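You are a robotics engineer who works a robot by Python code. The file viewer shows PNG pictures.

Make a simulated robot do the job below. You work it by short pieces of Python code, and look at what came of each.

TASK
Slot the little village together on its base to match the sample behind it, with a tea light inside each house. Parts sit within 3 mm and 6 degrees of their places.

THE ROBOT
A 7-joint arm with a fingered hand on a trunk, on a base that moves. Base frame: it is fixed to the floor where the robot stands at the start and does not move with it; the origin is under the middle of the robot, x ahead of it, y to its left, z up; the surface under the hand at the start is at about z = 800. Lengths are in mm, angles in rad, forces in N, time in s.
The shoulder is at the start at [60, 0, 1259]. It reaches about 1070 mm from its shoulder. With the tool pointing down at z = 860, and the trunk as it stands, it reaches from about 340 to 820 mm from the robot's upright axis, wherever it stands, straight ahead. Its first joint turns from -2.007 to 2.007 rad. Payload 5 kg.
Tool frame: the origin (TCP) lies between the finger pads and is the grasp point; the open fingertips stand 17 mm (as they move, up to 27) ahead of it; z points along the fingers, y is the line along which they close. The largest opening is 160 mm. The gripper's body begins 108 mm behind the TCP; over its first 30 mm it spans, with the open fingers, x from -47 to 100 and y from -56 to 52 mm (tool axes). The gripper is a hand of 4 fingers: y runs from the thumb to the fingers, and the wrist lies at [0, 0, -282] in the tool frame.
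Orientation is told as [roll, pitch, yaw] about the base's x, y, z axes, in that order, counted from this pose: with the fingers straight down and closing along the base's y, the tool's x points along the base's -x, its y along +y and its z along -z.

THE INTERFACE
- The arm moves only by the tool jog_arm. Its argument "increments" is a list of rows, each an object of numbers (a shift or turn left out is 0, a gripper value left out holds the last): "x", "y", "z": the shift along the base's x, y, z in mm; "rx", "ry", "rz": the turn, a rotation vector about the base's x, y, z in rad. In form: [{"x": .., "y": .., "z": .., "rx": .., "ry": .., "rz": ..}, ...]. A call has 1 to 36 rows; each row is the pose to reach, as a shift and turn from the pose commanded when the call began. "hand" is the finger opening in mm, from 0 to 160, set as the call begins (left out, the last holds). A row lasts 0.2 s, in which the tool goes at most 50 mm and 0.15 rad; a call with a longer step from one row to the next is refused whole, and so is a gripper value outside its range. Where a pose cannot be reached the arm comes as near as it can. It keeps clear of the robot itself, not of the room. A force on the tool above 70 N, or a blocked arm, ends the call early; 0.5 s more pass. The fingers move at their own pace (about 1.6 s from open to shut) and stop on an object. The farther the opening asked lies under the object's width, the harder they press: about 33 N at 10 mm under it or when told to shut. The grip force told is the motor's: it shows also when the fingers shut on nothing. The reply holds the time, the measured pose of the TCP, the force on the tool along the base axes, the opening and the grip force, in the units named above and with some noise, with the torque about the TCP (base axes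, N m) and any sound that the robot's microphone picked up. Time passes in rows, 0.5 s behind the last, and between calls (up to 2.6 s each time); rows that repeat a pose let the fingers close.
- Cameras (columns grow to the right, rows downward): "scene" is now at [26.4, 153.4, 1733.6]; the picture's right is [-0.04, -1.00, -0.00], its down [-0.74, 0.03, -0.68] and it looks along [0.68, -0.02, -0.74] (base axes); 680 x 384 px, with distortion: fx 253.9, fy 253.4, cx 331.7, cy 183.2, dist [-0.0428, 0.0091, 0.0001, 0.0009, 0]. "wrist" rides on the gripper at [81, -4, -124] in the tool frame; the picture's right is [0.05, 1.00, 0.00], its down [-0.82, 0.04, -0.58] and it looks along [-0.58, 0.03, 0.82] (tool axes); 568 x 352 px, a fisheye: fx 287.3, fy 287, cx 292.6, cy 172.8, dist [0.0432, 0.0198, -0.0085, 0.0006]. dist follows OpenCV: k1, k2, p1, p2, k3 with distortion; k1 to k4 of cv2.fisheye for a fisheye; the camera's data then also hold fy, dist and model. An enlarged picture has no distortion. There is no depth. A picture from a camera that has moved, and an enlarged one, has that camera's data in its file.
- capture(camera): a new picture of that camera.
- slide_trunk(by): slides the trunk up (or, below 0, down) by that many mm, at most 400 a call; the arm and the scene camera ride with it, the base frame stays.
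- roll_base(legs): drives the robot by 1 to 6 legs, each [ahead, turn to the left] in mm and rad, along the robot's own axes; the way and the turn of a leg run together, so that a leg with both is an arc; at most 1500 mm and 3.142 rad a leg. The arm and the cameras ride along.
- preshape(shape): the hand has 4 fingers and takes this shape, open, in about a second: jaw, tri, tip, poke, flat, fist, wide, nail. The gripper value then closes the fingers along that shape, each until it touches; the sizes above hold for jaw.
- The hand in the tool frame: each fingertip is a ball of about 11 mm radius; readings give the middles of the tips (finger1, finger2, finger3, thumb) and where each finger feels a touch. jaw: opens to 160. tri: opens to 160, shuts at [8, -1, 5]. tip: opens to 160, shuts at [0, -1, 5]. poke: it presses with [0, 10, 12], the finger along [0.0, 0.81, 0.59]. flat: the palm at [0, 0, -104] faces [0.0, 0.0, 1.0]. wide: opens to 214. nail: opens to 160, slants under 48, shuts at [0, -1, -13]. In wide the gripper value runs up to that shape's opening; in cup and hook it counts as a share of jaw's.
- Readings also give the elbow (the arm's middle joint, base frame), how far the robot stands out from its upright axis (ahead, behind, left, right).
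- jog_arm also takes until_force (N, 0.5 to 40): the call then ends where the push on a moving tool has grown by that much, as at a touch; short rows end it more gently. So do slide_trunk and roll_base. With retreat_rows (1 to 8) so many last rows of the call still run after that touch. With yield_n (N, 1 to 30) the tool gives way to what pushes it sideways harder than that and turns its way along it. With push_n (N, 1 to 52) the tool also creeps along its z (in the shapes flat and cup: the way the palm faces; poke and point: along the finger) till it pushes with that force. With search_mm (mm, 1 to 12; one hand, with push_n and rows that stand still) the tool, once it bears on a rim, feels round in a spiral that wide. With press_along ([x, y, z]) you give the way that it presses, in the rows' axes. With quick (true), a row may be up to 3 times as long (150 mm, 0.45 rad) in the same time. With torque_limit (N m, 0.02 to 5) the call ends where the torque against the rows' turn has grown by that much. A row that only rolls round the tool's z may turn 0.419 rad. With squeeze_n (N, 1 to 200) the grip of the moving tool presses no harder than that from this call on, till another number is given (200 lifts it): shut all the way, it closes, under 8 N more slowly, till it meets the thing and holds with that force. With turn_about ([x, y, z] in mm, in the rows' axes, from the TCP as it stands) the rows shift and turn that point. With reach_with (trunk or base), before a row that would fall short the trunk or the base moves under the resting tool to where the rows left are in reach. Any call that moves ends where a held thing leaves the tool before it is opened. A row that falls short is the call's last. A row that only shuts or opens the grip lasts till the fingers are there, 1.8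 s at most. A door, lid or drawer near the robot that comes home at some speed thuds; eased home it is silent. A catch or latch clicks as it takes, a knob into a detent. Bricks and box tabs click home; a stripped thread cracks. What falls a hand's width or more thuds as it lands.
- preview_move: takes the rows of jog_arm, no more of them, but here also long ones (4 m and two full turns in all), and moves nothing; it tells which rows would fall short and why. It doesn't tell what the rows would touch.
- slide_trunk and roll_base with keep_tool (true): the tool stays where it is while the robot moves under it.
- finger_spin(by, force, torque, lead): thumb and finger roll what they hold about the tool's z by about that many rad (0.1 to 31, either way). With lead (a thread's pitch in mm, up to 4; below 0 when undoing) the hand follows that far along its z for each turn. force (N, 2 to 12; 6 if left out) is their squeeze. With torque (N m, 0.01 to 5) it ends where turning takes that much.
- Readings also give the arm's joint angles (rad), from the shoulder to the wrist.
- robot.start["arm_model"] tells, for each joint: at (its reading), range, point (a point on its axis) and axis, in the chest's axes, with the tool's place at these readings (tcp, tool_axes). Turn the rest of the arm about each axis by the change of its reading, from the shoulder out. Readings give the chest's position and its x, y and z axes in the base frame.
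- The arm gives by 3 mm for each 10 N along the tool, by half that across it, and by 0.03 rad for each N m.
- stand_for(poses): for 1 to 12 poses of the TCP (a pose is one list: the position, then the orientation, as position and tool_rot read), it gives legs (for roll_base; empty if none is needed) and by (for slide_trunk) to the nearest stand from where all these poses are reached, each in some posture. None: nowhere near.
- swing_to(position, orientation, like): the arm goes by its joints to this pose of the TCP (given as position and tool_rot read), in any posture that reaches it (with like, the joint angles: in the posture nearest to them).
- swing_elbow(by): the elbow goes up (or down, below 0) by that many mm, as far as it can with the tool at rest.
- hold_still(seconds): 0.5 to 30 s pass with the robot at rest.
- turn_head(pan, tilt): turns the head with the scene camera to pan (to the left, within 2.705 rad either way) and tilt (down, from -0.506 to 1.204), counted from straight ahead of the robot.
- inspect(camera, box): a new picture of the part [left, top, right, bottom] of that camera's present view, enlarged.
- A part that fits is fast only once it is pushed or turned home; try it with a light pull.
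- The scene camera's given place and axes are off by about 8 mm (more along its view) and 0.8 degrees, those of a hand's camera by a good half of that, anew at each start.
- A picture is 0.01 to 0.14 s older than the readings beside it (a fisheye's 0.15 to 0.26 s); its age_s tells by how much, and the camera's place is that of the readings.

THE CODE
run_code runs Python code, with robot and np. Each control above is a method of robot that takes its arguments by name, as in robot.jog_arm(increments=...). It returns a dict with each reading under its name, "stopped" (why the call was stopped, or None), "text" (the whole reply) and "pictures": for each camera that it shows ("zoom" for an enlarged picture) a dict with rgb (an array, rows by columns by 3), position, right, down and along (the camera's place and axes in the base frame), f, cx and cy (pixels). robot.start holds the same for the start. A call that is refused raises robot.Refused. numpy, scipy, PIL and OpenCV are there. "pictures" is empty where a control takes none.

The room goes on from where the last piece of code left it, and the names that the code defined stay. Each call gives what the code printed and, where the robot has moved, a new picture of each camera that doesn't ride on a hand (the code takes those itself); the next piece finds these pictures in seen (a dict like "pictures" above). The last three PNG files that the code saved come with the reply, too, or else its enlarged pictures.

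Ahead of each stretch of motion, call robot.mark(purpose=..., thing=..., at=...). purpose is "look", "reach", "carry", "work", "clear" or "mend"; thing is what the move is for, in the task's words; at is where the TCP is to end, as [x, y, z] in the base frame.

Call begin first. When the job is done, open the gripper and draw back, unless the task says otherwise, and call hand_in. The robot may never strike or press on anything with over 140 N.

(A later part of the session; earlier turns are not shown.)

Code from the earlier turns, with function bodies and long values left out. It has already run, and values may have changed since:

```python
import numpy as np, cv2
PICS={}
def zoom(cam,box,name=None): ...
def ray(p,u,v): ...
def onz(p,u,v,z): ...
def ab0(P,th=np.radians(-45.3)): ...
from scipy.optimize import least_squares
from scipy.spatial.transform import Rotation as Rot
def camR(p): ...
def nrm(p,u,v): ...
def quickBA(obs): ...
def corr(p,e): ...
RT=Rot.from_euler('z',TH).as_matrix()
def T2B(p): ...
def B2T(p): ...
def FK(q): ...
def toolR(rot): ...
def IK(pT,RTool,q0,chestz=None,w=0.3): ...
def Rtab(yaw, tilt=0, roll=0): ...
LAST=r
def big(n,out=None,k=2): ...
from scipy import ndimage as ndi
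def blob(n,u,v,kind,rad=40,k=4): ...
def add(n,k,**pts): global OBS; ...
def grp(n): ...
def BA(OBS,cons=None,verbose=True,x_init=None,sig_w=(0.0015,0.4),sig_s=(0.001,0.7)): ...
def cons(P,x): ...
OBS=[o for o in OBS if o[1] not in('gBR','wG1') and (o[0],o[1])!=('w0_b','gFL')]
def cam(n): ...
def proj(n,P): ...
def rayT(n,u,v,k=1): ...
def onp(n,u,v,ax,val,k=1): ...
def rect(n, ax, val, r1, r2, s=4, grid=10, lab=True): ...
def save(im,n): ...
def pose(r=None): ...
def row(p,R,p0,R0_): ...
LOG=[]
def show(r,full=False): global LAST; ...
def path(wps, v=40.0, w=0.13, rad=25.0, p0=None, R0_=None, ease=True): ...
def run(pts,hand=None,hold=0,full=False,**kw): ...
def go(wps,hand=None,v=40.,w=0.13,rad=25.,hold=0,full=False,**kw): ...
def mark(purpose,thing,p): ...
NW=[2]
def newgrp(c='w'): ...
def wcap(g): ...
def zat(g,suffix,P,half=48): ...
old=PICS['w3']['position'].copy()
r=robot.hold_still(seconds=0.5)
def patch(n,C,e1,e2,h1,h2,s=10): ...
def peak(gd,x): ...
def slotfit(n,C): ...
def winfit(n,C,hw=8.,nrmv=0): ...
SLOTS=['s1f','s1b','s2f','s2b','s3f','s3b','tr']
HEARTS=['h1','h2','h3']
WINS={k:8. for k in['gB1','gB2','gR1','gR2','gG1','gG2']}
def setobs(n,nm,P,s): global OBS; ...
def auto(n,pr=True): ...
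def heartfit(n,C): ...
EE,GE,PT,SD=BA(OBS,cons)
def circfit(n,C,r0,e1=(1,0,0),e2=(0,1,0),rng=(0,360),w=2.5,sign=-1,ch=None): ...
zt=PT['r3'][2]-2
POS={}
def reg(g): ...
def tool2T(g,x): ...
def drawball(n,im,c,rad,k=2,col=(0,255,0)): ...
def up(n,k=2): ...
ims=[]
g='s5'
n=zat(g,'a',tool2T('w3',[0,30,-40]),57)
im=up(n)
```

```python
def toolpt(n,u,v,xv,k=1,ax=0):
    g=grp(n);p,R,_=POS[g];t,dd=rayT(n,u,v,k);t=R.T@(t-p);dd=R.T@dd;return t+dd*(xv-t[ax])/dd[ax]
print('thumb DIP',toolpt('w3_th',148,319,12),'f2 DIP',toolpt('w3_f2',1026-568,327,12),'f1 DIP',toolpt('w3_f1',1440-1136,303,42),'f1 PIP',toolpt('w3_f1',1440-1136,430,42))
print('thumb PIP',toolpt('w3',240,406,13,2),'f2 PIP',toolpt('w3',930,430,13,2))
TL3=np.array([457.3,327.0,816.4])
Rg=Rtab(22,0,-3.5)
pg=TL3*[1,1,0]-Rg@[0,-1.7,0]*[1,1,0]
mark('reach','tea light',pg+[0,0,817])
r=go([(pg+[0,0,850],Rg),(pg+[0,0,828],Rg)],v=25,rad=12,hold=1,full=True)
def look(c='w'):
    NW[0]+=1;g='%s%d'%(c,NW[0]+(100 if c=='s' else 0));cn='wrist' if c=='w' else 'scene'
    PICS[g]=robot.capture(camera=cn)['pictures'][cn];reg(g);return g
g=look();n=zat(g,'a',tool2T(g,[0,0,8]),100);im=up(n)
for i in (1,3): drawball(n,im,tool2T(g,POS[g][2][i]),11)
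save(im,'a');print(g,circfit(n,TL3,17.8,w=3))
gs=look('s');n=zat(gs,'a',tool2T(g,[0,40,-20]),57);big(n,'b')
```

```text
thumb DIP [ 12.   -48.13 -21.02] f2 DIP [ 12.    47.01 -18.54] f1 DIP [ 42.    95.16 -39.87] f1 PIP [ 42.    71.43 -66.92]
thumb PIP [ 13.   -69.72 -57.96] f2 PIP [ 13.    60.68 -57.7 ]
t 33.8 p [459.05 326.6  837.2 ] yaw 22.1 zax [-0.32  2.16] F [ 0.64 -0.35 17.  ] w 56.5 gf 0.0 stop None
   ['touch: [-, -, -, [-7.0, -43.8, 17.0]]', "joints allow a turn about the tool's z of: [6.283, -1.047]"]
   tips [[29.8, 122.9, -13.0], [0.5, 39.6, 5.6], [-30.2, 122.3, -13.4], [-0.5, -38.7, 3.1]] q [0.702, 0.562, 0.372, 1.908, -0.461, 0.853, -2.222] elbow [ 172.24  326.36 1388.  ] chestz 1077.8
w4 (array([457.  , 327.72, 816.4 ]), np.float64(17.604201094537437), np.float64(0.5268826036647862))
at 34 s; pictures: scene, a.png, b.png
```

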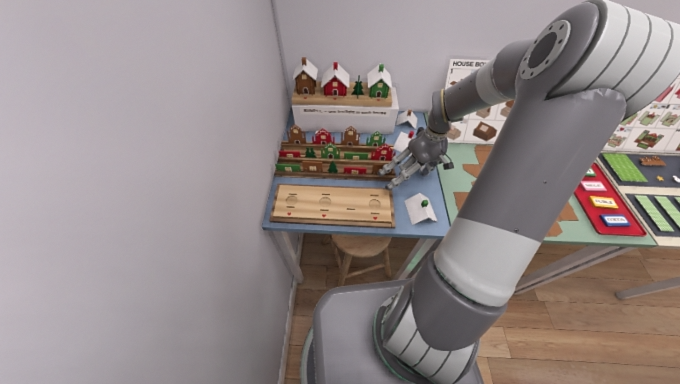

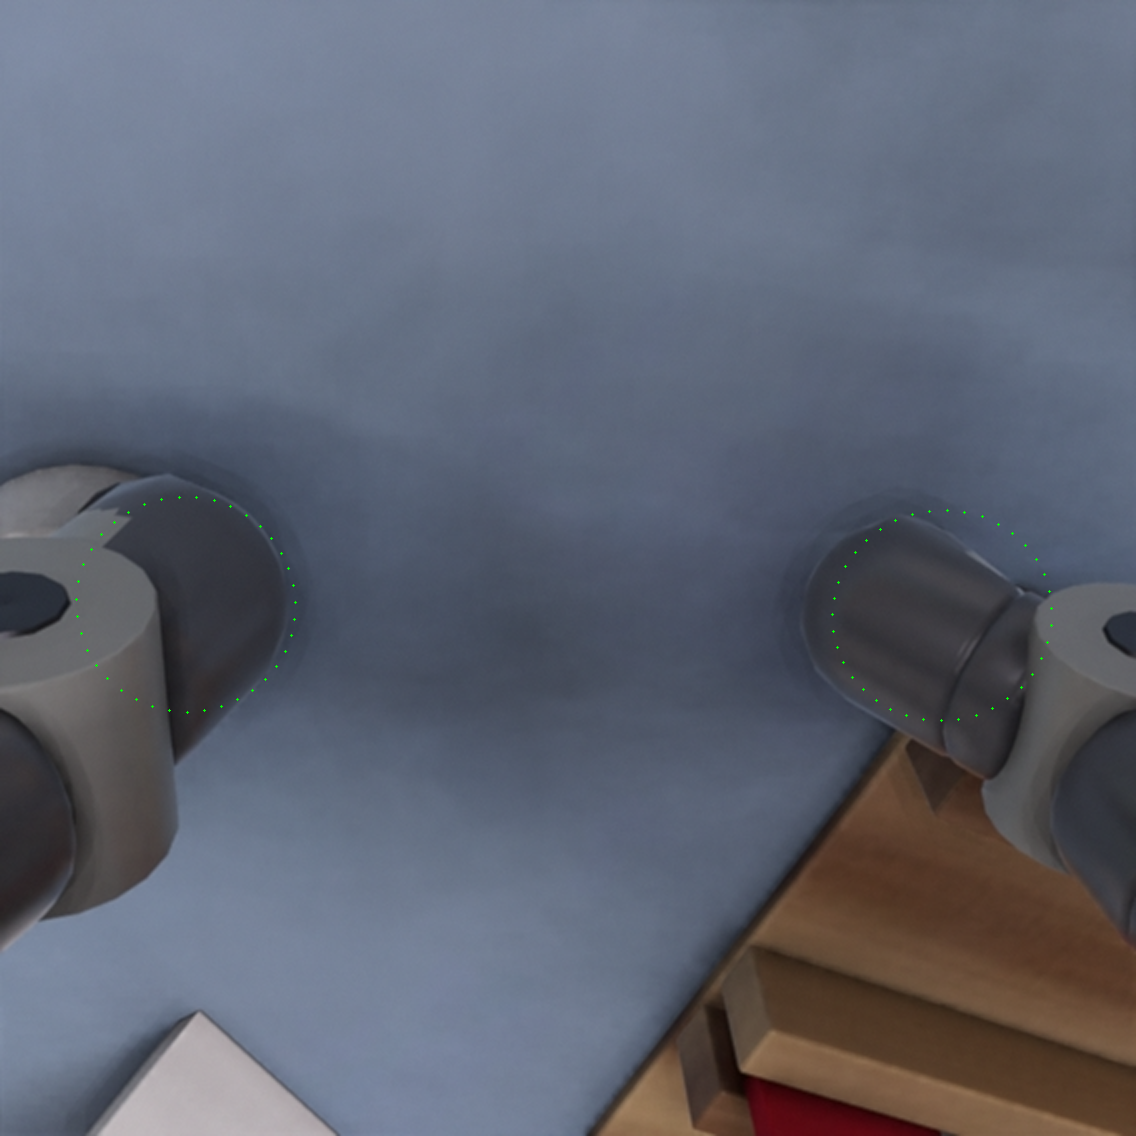

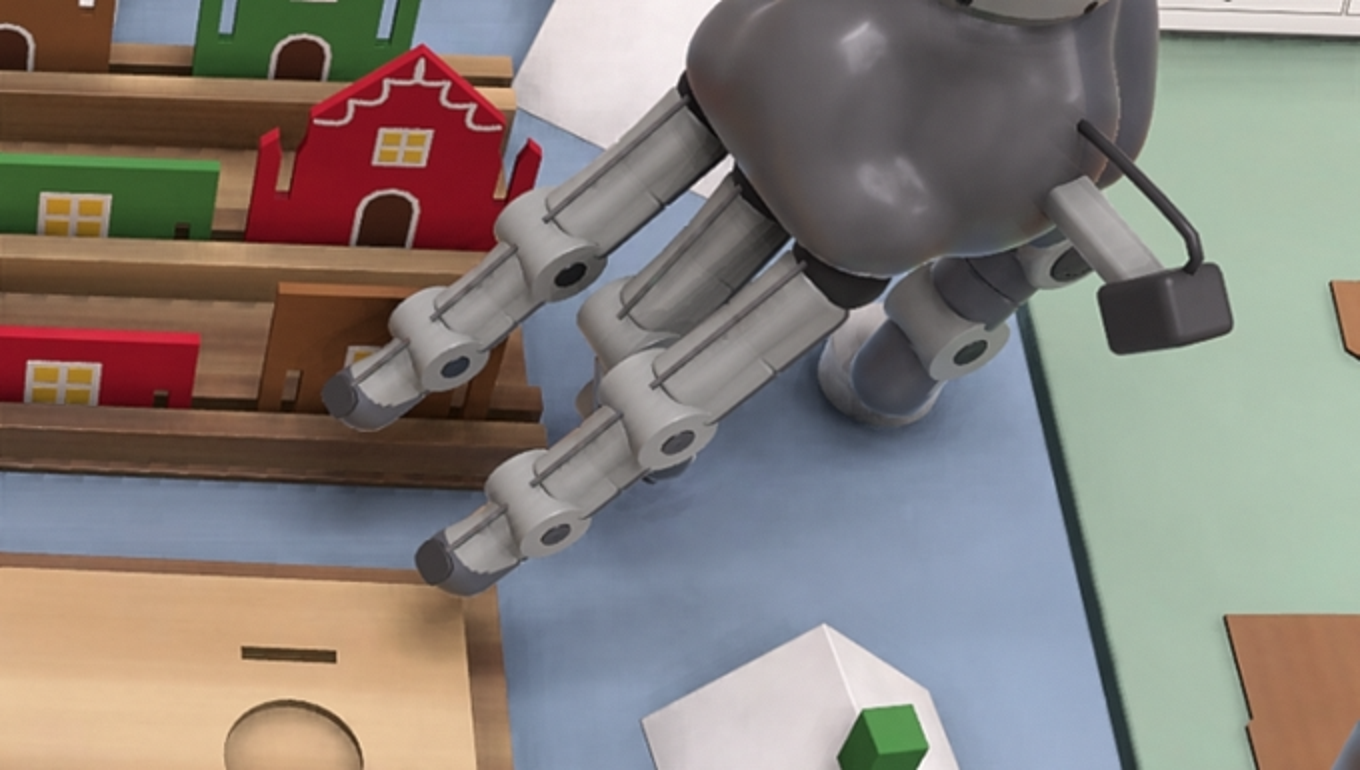

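```python
p,R=pose()
mark('mend','tea light',[p[0],p[1],868])
r=go([([p[0],p[1],868],R)],v=25,rad=12,hold=2,full=True)
g=look();save(up(g),'w');n=zat(g,'a',[474,285,820],48);big(n,'a')
gs=look('s');n=zat(gs,'a',[474,300,820],57);big(n,'b');print(g,gs)
```

```text
t 34.9 p [456.07 328.13 860.3 ] yaw 22.1 zax [-1.09  3.45] F [ 0.43 -0.56  1.  ] w 56.1 gf 0.1 stop None
   ['mean force: [0.14, 0.6, 0.06]', "joints allow a turn about the tool's z of: [6.283, -1.047]"]
   tips [[29.8, 122.9, -13.0], [0.5, 39.6, 5.6], [-30.2, 122.3, -13.4], [0.1, -41.2, 3.7]] q [0.73, 0.524, 0.396, 1.892, -0.443, 0.937, -2.283] elbow [ 157.87  327.72 1395.9 ] chestz 1077.9
w6 s107
at 35 s; pictures: scene, w.png, a.png, b.png
```

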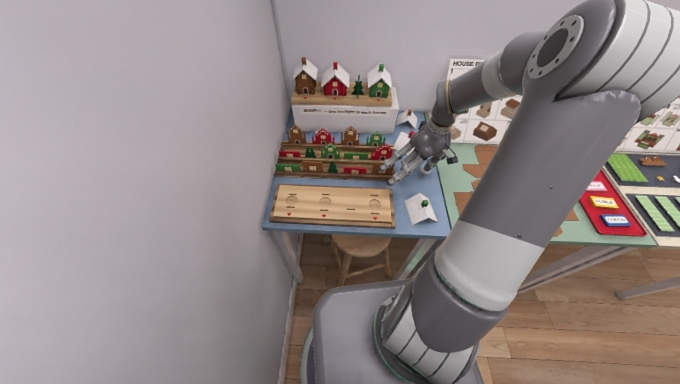

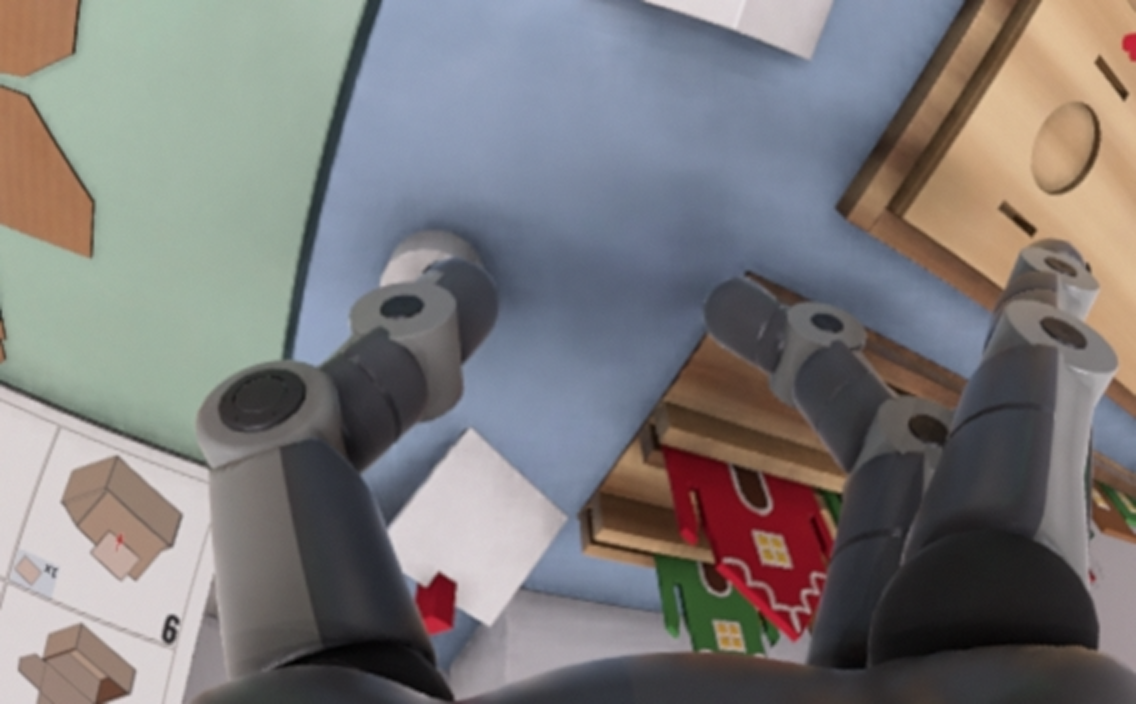

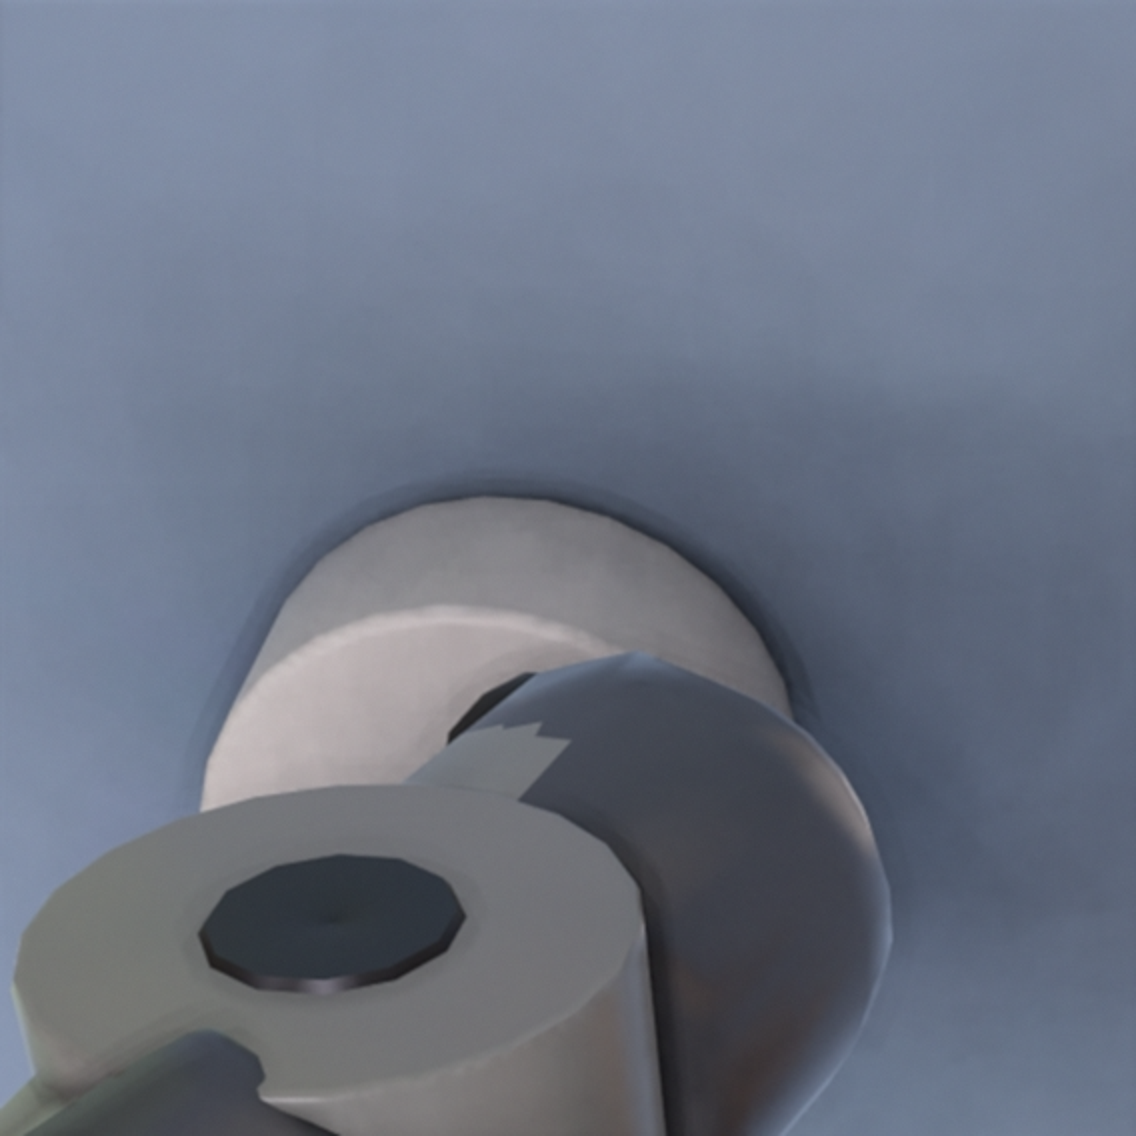

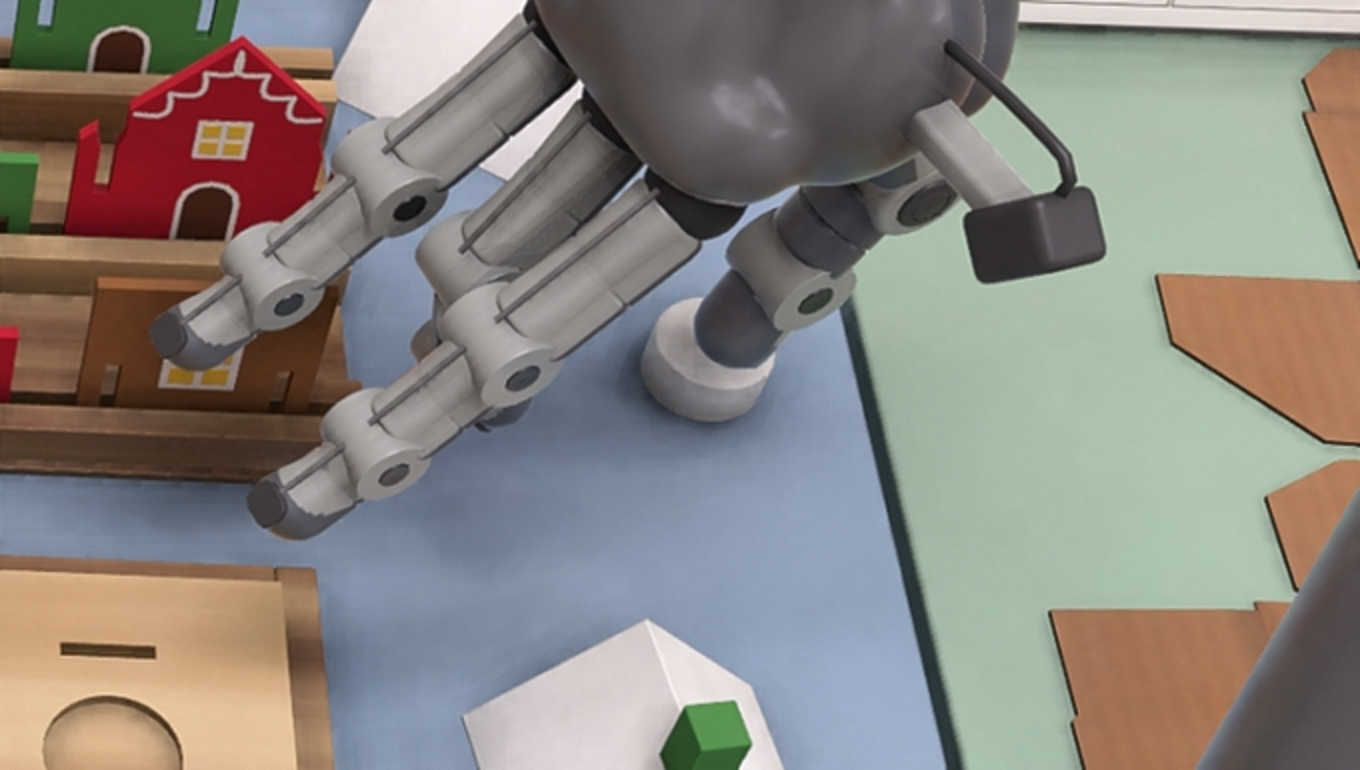

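```python
c1=onp('w6_a',450,604,2,816.4,2);print(c1)
for n,rng in (('w6_a',(170,260)),('s107_a',(40,230))):
    print(n,circfit(n,[479,293,816.4],17.8,rng=rng,w=4))
print(circfit('w6_a',[479,293,798.6],17.8,rng=(130,250),w=4),circfit('s107_a',[479,293,798.6],17.8,rng=(110,250),w=4))
save(np.hstack([rect('w6_a',2,816.4,(260,325),(445,510),9),rect('s107_a',2,816.4,(260,325),(445,510),9)]),'a')
for n in (zat('w6','b',[340,470,823],75),zat('w6','c',[560,440,870],75)): auto(n)
```

```text
[479.4  276.03 816.4 ]
w6_a (array([483.56, 292.48, 816.4 ]), np.float64(21.72455614168256), np.float64(0.4586108738220531))
s107_a (array([486.44, 301.53, 816.4 ]), np.float64(6.429922896720883), np.float64(0.22183597290021462))
(array([473.47, 291.18, 798.6 ]), np.float64(16.04622536275198), np.float64(0.5674581671285575)) (array([477.99, 293.08, 798.6 ]), np.float64(16.740782981494277), np.float64(1.0324406500573442))
w6_b [('s3f', [-2.1, -0.0, 0.0], [4.3, 26.6]), ('s3b', [-1.9, -0.4, 0.0], [4.2, 26.5])]
w6_c [('gR2', [0.0, 1.5, -2.1], 34.5), ('gG1', [0.0, 1.0, -1.8], 34.7)]
at 35 s; pictures: a.png
```

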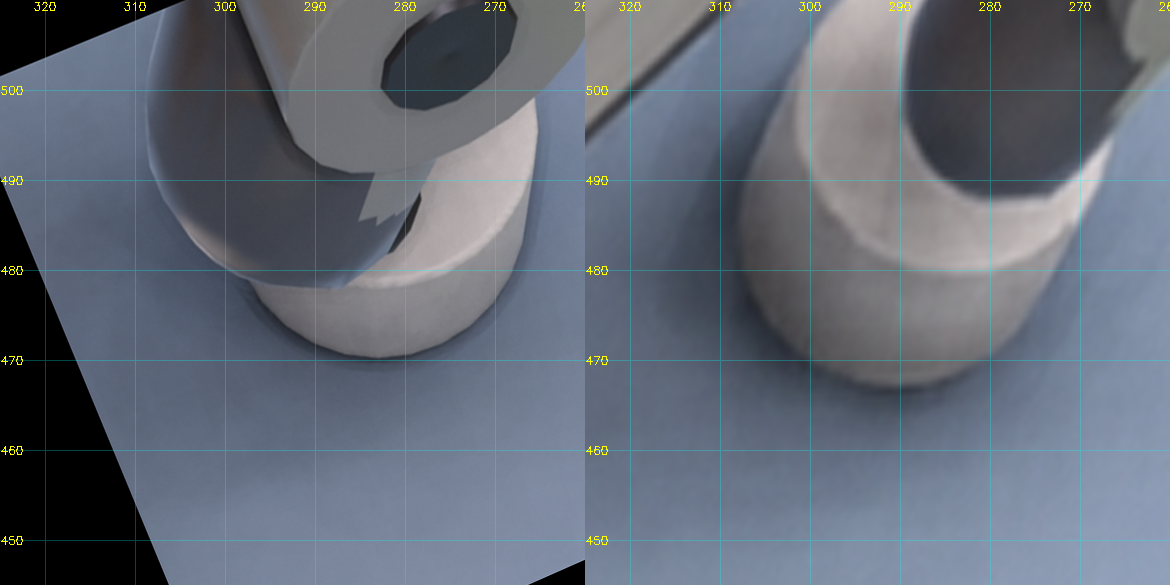

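```python
auto(zat('s107','b',[340,690,823],57));auto(zat('s107','c',[340,520,823],57))
for t in LOG[-4:]: print([l for l in t.split('\n') if l.startswith(('robot x','chest','head','joint ang','position','tool_rot'))])
for gname in ('w3','w4','w6'):
    p,R,_=POS[gname];pc=PICS[gname];print(gname,R.T@(B2T(pc['position'])-p),np.degrees(Rot.from_matrix(R.T@RT.T@camR(pc)).as_rotvec()),pc['age_s'])
print(circfit('w6_a',[496,283,816.4],17.8,rng=(185,270),w=2),circfit('s107_a',[497.8,283.6,816.4],17.8,rng=(130,220),w=2))
```

```text
s107_b [('s1f', [-0.4, -0.2, 0.0], [4.3, 26.7]), ('s1b', [-0.4, -0.2, 0.0], [4.2, 26.6]), ('s2f', [-0.4, -0.2, 0.0], [4.2, 26.6]), ('s2b', [-0.5, -0.2, 0.0], [4.3, 26.6]), ('tr', [-0.5, -0.1, 0.0], [4.3, 26.8]), ('h1', [-0.4, -0.2, 0.0], 98.4), ('h2', [-0.4, -0.2, 0.0], 98.0)]
s107_c [('s2f', [-0.4, -0.1, 0.0], [4.2, 26.4]), ('s2b', [-0.5, -0.1, 0.0], [4.3, 26.5]), ('s3f', [-0.6, 0.0, 0.0], [4.2, 26.6]), ('s3b', [-0.6, 0.0, 0.0], [4.3, 26.7]), ('tr', [-0.6, -0.0, 0.0], [4.2, 26.7]), ('h2', [-0.5, -0.1, 0.0], 98.0), ('h3', [-0.7, 0.0, 0.0], 97.9)]
['position: [555.0, -95.4, 886.8]', 'tool_rot: [-0.003, 0.003, -0.41]', 'joint angles: [0.684, 0.457, 0.38, 1.908, -0.487, 0.96, -2.229]', 'robot x, y, heading: [236.4, 367.1, -0.635]', 'chest position: [236.4, 370.0, 1079.1]', 'chest axes: [[0.8057, -0.5923, 0.0002], [0.5923, 0.8057, 0.0], [-0.0001, 0.0001, 1.0]]', 'head pan, tilt: [-0.101, 0.951]']
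['position: [554.9, -95.7, 886.7]', 'tool_rot: [-0.003, 0.001, -0.41]', 'joint angles: [0.686, 0.456, 0.38, 1.908, -0.485, 0.958, -2.231]', 'robot x, y, heading: [236.4, 367.1, -0.635]', 'chest position: [236.5, 369.8, 1079.1]', 'chest axes: [[0.8057, -0.5923, -0.0001], [0.5923, 0.8057, 0.0], [0.0001, -0.0001, 1.0]]', 'head pan, tilt: [-0.101, 0.951]']
['position: [554.7, -98.5, 837.2]', 'tool_rot: [0.037, -0.009, -0.409]', 'joint angles: [0.702, 0.562, 0.372, 1.908, -0.461, 0.853, -2.222]', 'robot x, y, heading: [236.4, 367.1, -0.635]', 'chest position: [236.0, 369.3, 1077.8]', 'chest axes: [[0.8057, -0.5923, 0.0009], [0.5923, 0.8057, -0.0004], [-0.0005, 0.0008, 1.0]]', 'head pan, tilt: [-0.101, 0.951]']
['position: [553.7, -95.3, 860.3]', 'tool_rot: [0.063, -0.005, -0.409]', 'joint angles: [0.73, 0.524, 0.396, 1.892, -0.443, 0.937, -2.283]', 'robot x, y, heading: [236.4, 367.1, -0.635]', 'chest position: [235.8, 369.0, 1077.9]', 'chest axes: [[0.8057, -0.5923, 0.0], [0.5923, 0.8057, 0.0001], [0.0, -0.0001, 1.0]]', 'head pan, tilt: [-0.101, 0.951]']
w3 [  81.4    -4.3  -125.01] [-28.09 -26.67  84.15] 0.2
w4 [  82.52   -6.18 -123.46] [-28.15 -26.72  84.04] 0.213
w6 [  82.11   -4.62 -125.85] [-28.   -26.5   84.09] 0.2
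(array([495.91, 282.94, 816.4 ]), np.float64(17.634854021892345), np.float64(0.055046229219190224)) (array([496.95, 283.79, 816.4 ]), np.float64(17.29244196507106), np.float64(0.06465617822536984))
at 35 s; pictures: 094_zoom.png, 095_zoom.png
```

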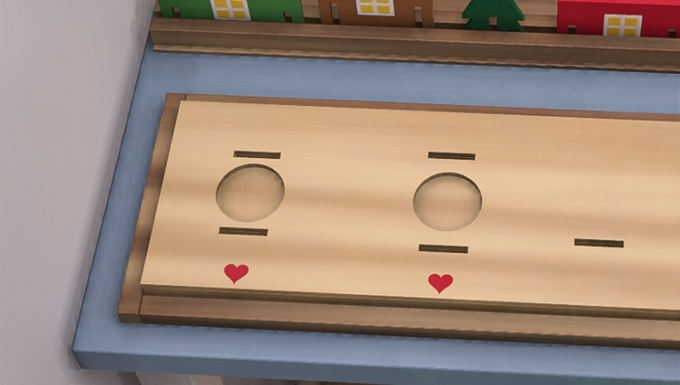

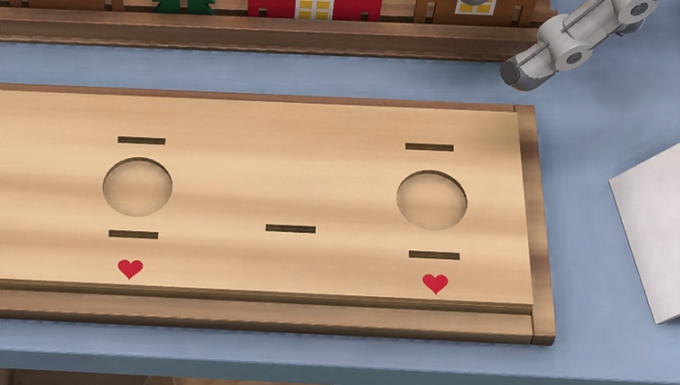

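```python
CMD=None
def start():
    return CMD if CMD is not None else pose()
def run(pts,hand=None,hold=0,full=False,keep=False,**kw):
    # keep=True: go on from the commanded pose (in contact); else from the measured one
    global CMD
    p0,Rc=start();pts=list(pts)+[pts[-1]]*hold
    while pts:
        ch,pts=pts[:36],pts[36:];rows=[row(p,R,p0,Rc) for p,R in ch]
        a=dict(increments=rows,**kw)
        if hand is not None: a['hand']=hand
        r=robot.jog_arm(**a);show(r,full and not pts)
        if r['stopped']: CMD=None;break
        p0,Rc=ch[-1];CMD=(p0,Rc) if (keep or np.linalg.norm(r['ft_force'])>3) else None
    return r
def go(wps,hand=None,v=40.,w=0.13,rad=25.,hold=0,full=False,ease=True,**kw):
    p0,Rc=start()
    return run(path(wps,v,w,rad,p0,Rc,ease),hand,hold,full,**kw)
CAMT=np.array([81.6,-4.4,-125.2])
def intool(g,P):
    # point (in the frame of picture g) -> tool frame, by the camera's fixed mount
    pc=PICS[g];R=RT.T@camR(pc)@CAMR.T;return (np.asarray(P)-B2T(pc['position']))@R+CAMT
CAMR=Rot.from_rotvec(np.radians([-28.07,-26.63,84.1])).as_matrix()
TL3=np.array([496.5,283.3,816.4]);Rg=Rtab(42,0,-1)
mark('reach','tea light',[TL3[0],TL3[1],817])
r=go([([TL3[0]-1,TL3[1]+1.5,853],Rg)],v=30,rad=12,hold=2,full=True)
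g=look();n=zat(g,'a',TL3,70);big(n,'a');c=circfit(n,TL3,17.8,w=4);print(g,c,intool(g,c[0]),(c[0]-pose()[0])@pose()[1])
```

```text
t 36.2 p [495.82 285.84 855.2 ] yaw 42.0 zax [-0.85  0.77] F [ 0.14 -0.14  0.4 ] w 56.1 gf 0.0 stop None
   ['mean force: [-0.1, -0.51, 0.15]', "joints allow a turn about the tool's z of: [6.283, -0.524]"]
   tips [[29.8, 122.9, -13.0], [0.5, 39.6, 5.6], [-30.2, 122.3, -13.4], [0.1, -41.2, 3.7]] q [0.761, 0.628, 0.421, 1.74, -0.579, 1.004, -2.616] elbow [ 180.07  304.51 1369.1 ] chestz 1078.0
w8 (array([496.59, 283.43, 816.4 ]), np.float64(17.714813053185544), np.float64(0.038267325337869806)) [-0.66 -2.52 36.92] [ 0.96 -3.08 38.75]
at 36 s; pictures: scene, a.png
```

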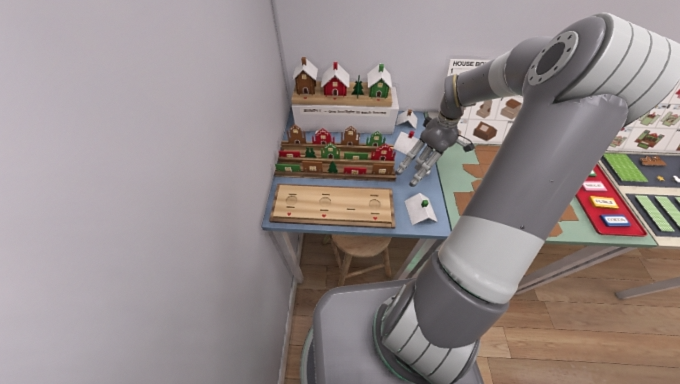

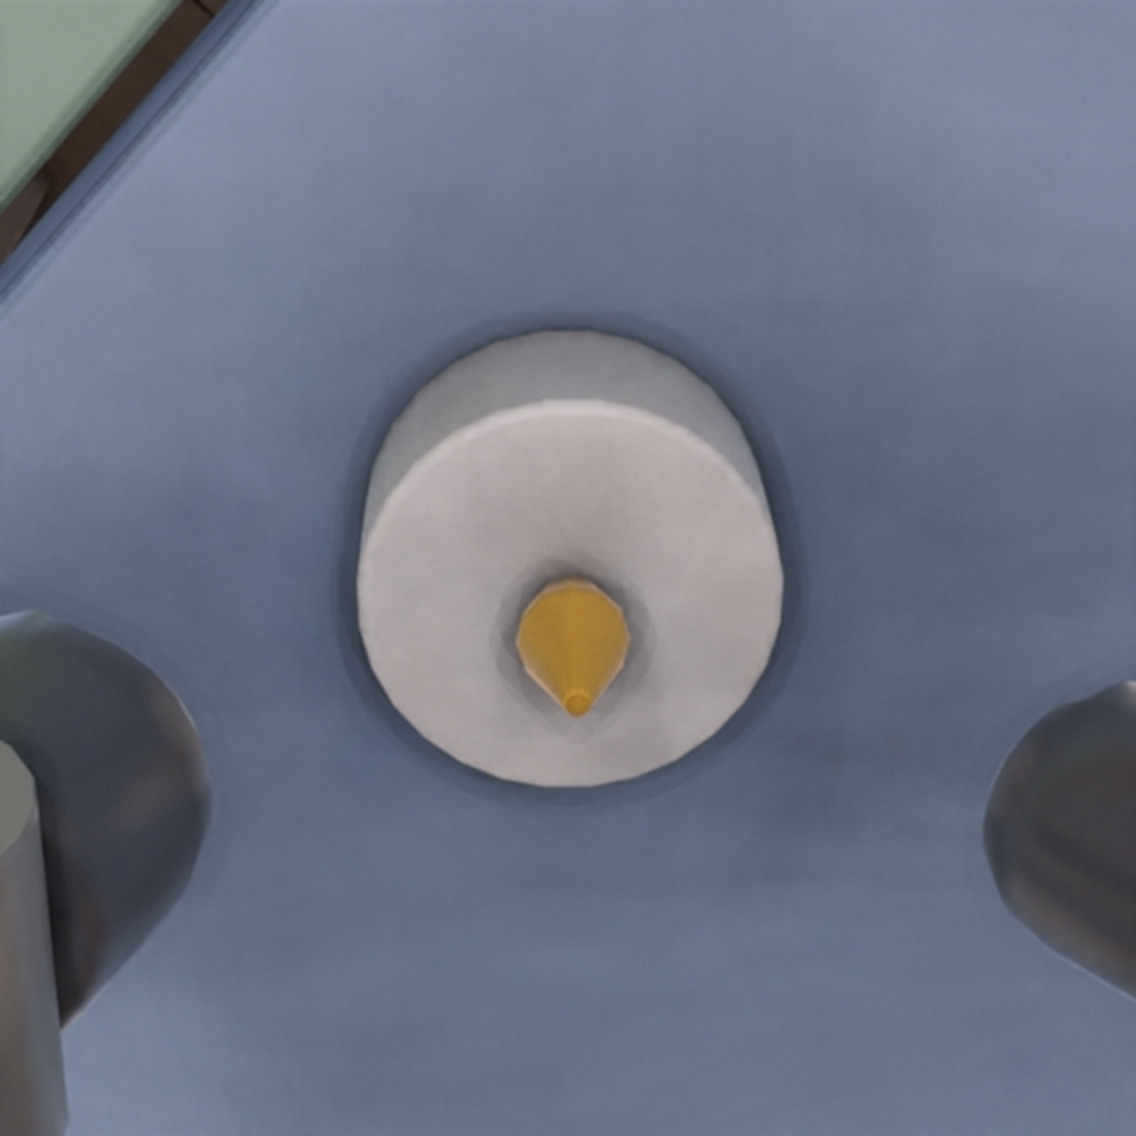

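```python
Rg=Rtab(42,0,-1)
r=go([([496.0,284.4,835],Rg),([496.0,284.4,812],Rg)],v=5,rad=2,until_force=3,full=True)
g=look();n=zat(g,'a',TL3,100);big(n,'a');c=circfit(n,TL3,17.8,w=3);print(g,c,intool(g,c[0]),(c[0]-pose()[0])@pose()[1])
gs=look('s');n=zat(gs,'a',[460,330,830],57);big(n,'b')
```

```text
t 38.7 p [496.28 282.45 819.4 ] yaw 41.9 zax [-0.86  0.61] F [ 0.85 -0.28  0.2 ] w 56.6 gf 0.0 stop stopped in row 10: the force on the tool changed by as much as was asked; the commanded pose now lies on the row's line, as far along as the tool got
   ['touch: [-, -, -, [-5.4, -46.1, 17.2]]', "joints allow a turn about the tool's z of: [6.283, -0.698]", "stopped in row 10: the force on the tool changed by as much as was asked; the commanded pose now lies on the row's line, as far along as the tool got"]
   tips [[29.8, 122.9, -13.0], [0.5, 39.6, 5.6], [-30.2, 122.3, -13.4], [0.1, -41.2, 3.7]] q [0.749, 0.684, 0.4, 1.752, -0.588, 0.923, -2.569] elbow [ 196.83  295.89 1355.5 ] chestz 1077.9
w9 (array([496.65, 283.62, 816.4 ]), np.float64(17.72694665709937), np.float64(0.03666893310674624)) [-1.74 -0.43  1.78] [-1.08  0.57  3.01]
at 39 s; pictures: scene, a.png, b.png
```

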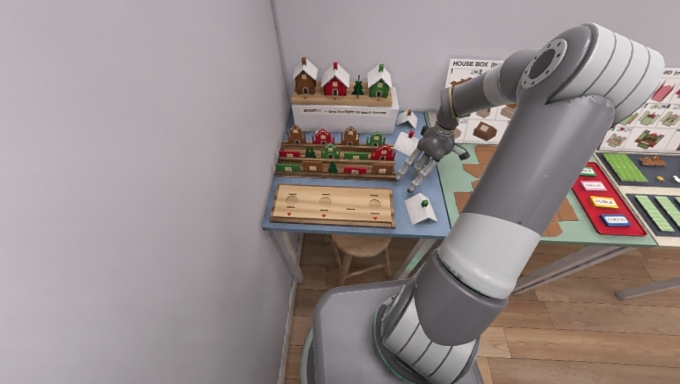

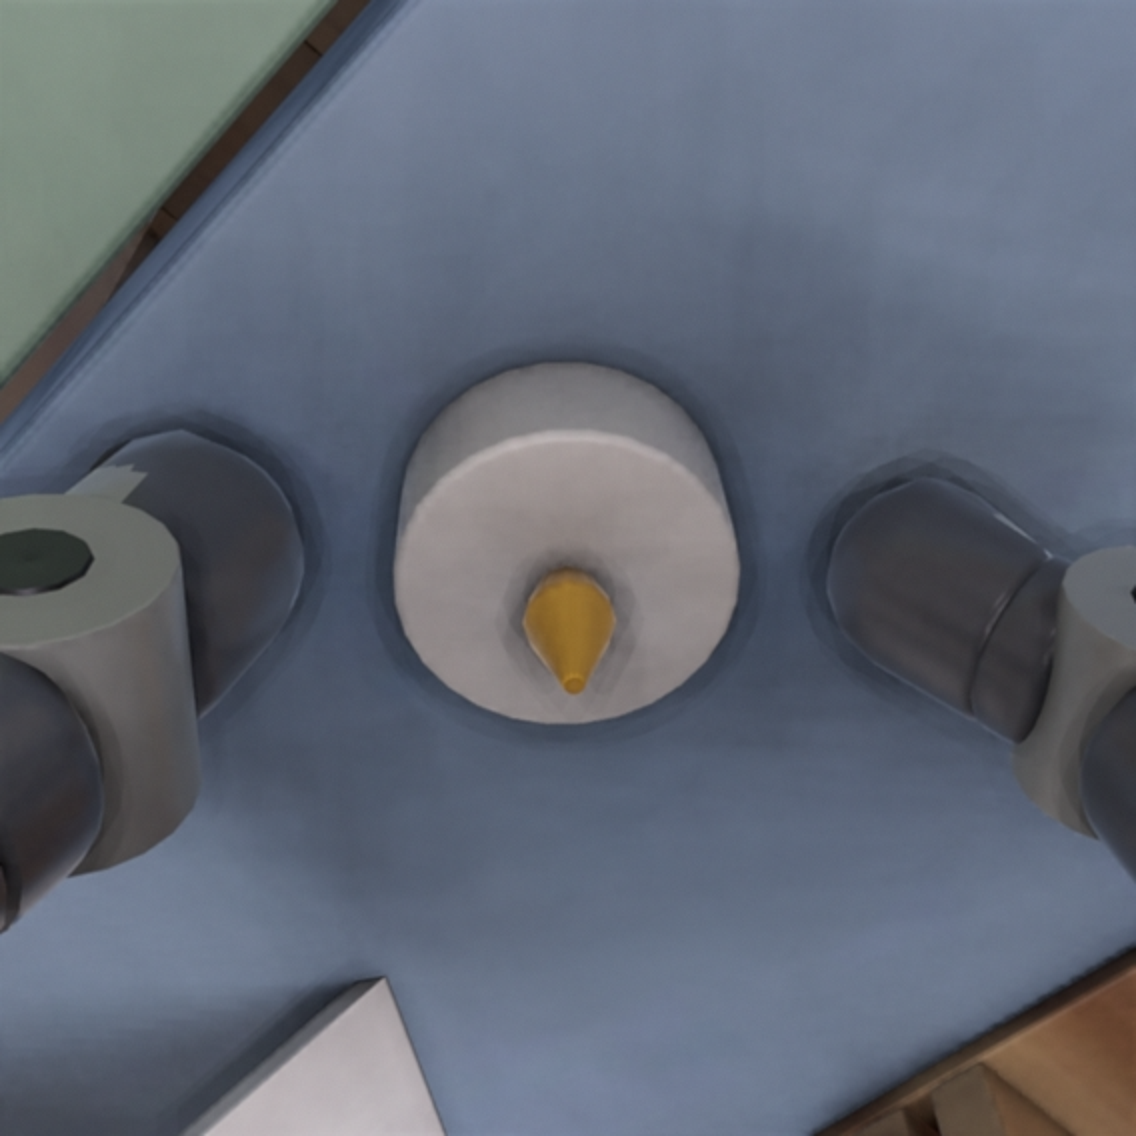

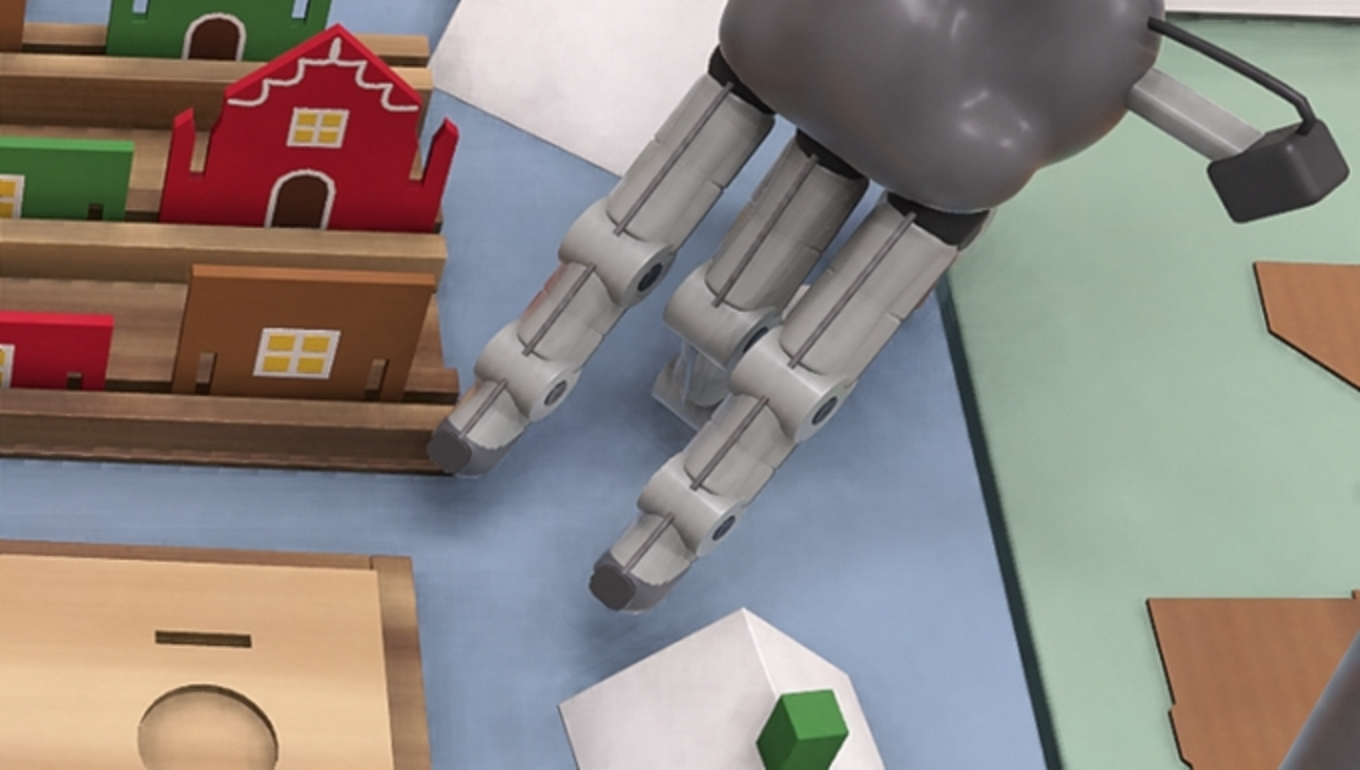

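```python
p,R=pose()
r=run([(p+[0,0,1],R)]*5,hand=20,squeeze_n=10,full=True,keep=True)
g=look();n=zat(g,'a',TL3,80);big(n,'a');c=circfit(n,TL3,17.8,w=3);print(g,c,intool(g,c[0]))
```

```text
t 40.1 p [495.99 282.87 820.1 ] yaw 41.9 zax [-0.9   0.66] F [-0.36  0.21 -0.3 ] w 33.0 gf 10.4 stop None
   ['mean force: [0.24, 0.03, -0.09]', 'touch: [-, [-1.2, 17.2, 5.3], -, [0.1, -18.8, 3.6]]', "joints allow a turn about the tool's z of: [6.283, -0.698]"]
   tips [[29.9, 107.5, -0.8], [-0.3, 25.0, 5.5], [-30.2, 107.2, -2.4], [-0.1, -28.5, 4.5]] q [0.75, 0.684, 0.4, 1.751, -0.588, 0.927, -2.573] elbow [ 196.76  295.81 1353.4 ] chestz 1078.0
w11 (array([497.77, 283.66, 816.4 ]), np.float64(17.795237773735785), np.float64(0.055828026680289966)) [-2.93 -0.67  2.2 ]
at 40 s; pictures: scene, a.png
```

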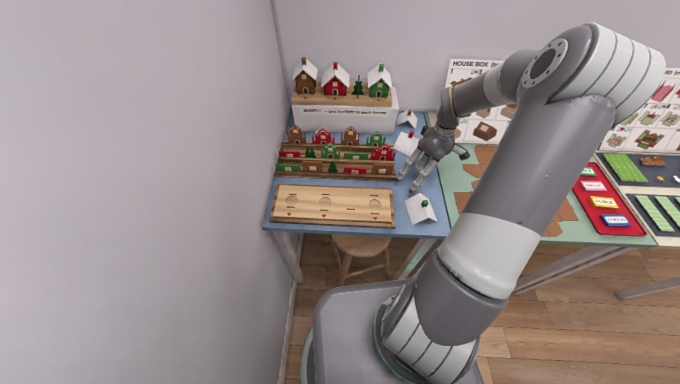

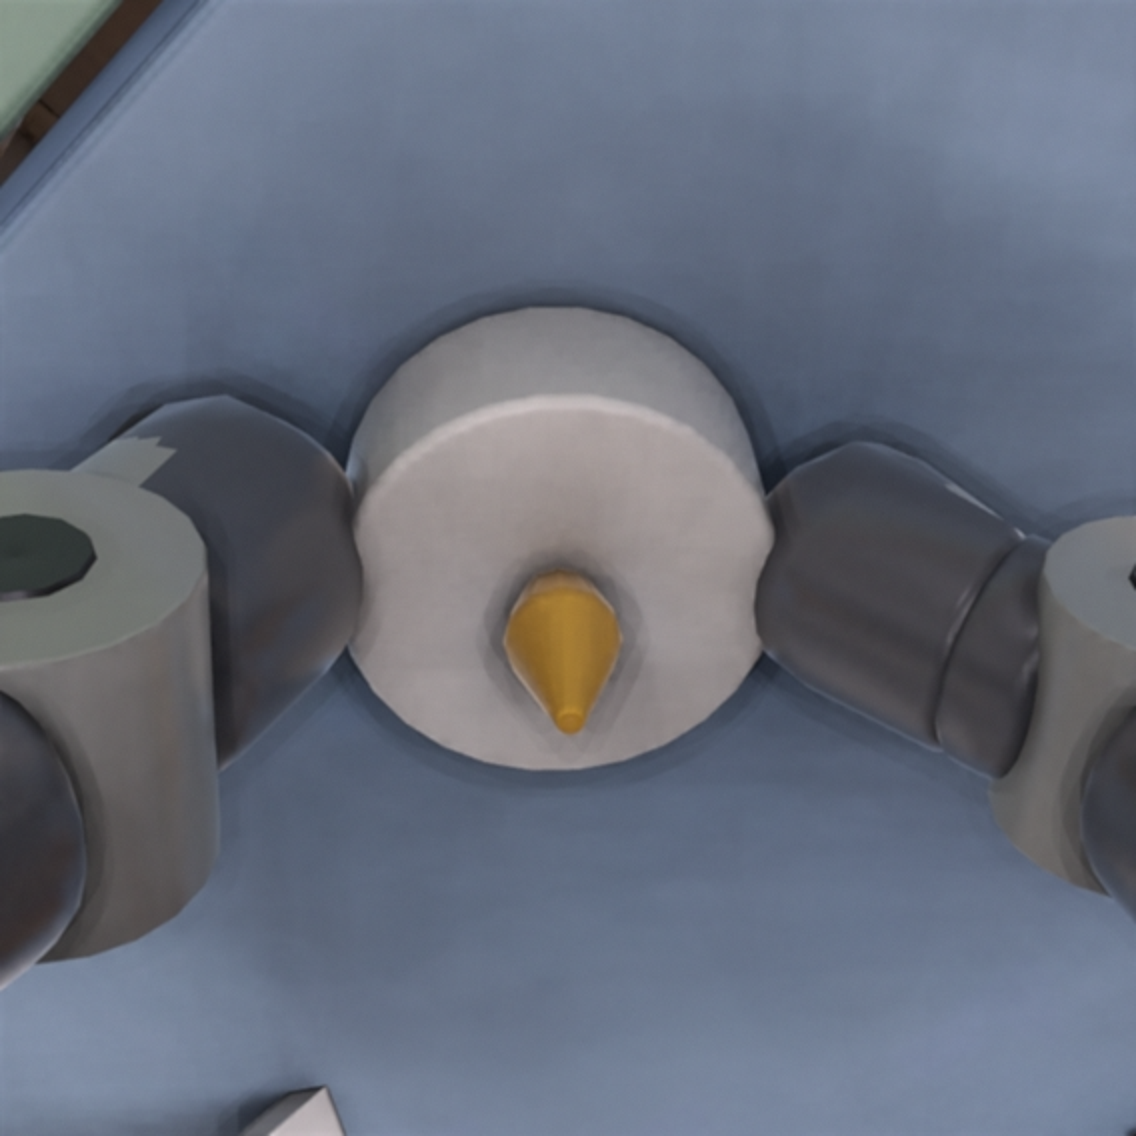

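```python
HOLE={1:(PT['s1f']+PT['s1b'])/2,2:(PT['s2f']+PT['s2b'])/2,3:(PT['s3f']+PT['s3b'])/2};print(HOLE)
p,R=pose();Rp=Rtab(85,0,-1)
mark('carry','tea light for the brown house',HOLE[1]+[0,0,18])
r=go([(p+[0,0,25],R),([470,310,905],Rtab(45,0,-1)),([385,450,905],Rtab(58,0,-1)),([341,725,880],Rp),([341.5,742.5,857],Rp)],v=40,rad=20,hold=2,full=True)
g=look();save(up(g),'w');n=zat(g,'a',pose()[0]+[0,0,-18],80);big(n,'a');print(g)
```

```text
{1: array([341.69, 742.3 , 820.47]), 2: array([341.34, 632.39, 820.47]), 3: array([340.88, 472.52, 820.47])}
t 43.8 p [340.3  742.07 857.1 ] yaw 84.9 zax [-1.03  0.03] F [-0.28 -0.29  0.1 ] w 32.1 gf 10.2 stop None
   ['mean force: [0.28, 0.78, -0.47]', 'touch: [-, [-1.1, 16.8, 6.1], -, [-1.6, -18.2, 4.2]]', "joints allow a turn about the tool's z of: [6.283, -0.873]"]
   tips [[29.6, 94.7, 3.6], [-0.3, 25.0, 5.5], [-30.0, 94.7, 4.4], [-0.1, -28.5, 4.5]] q [0.068, 0.553, 0.702, 1.979, -0.721, 0.925, -2.229] elbow [ 188.9   483.84 1395.4 ] chestz 1078.0
w12
at 44 s; pictures: scene, w.png, a.png
```

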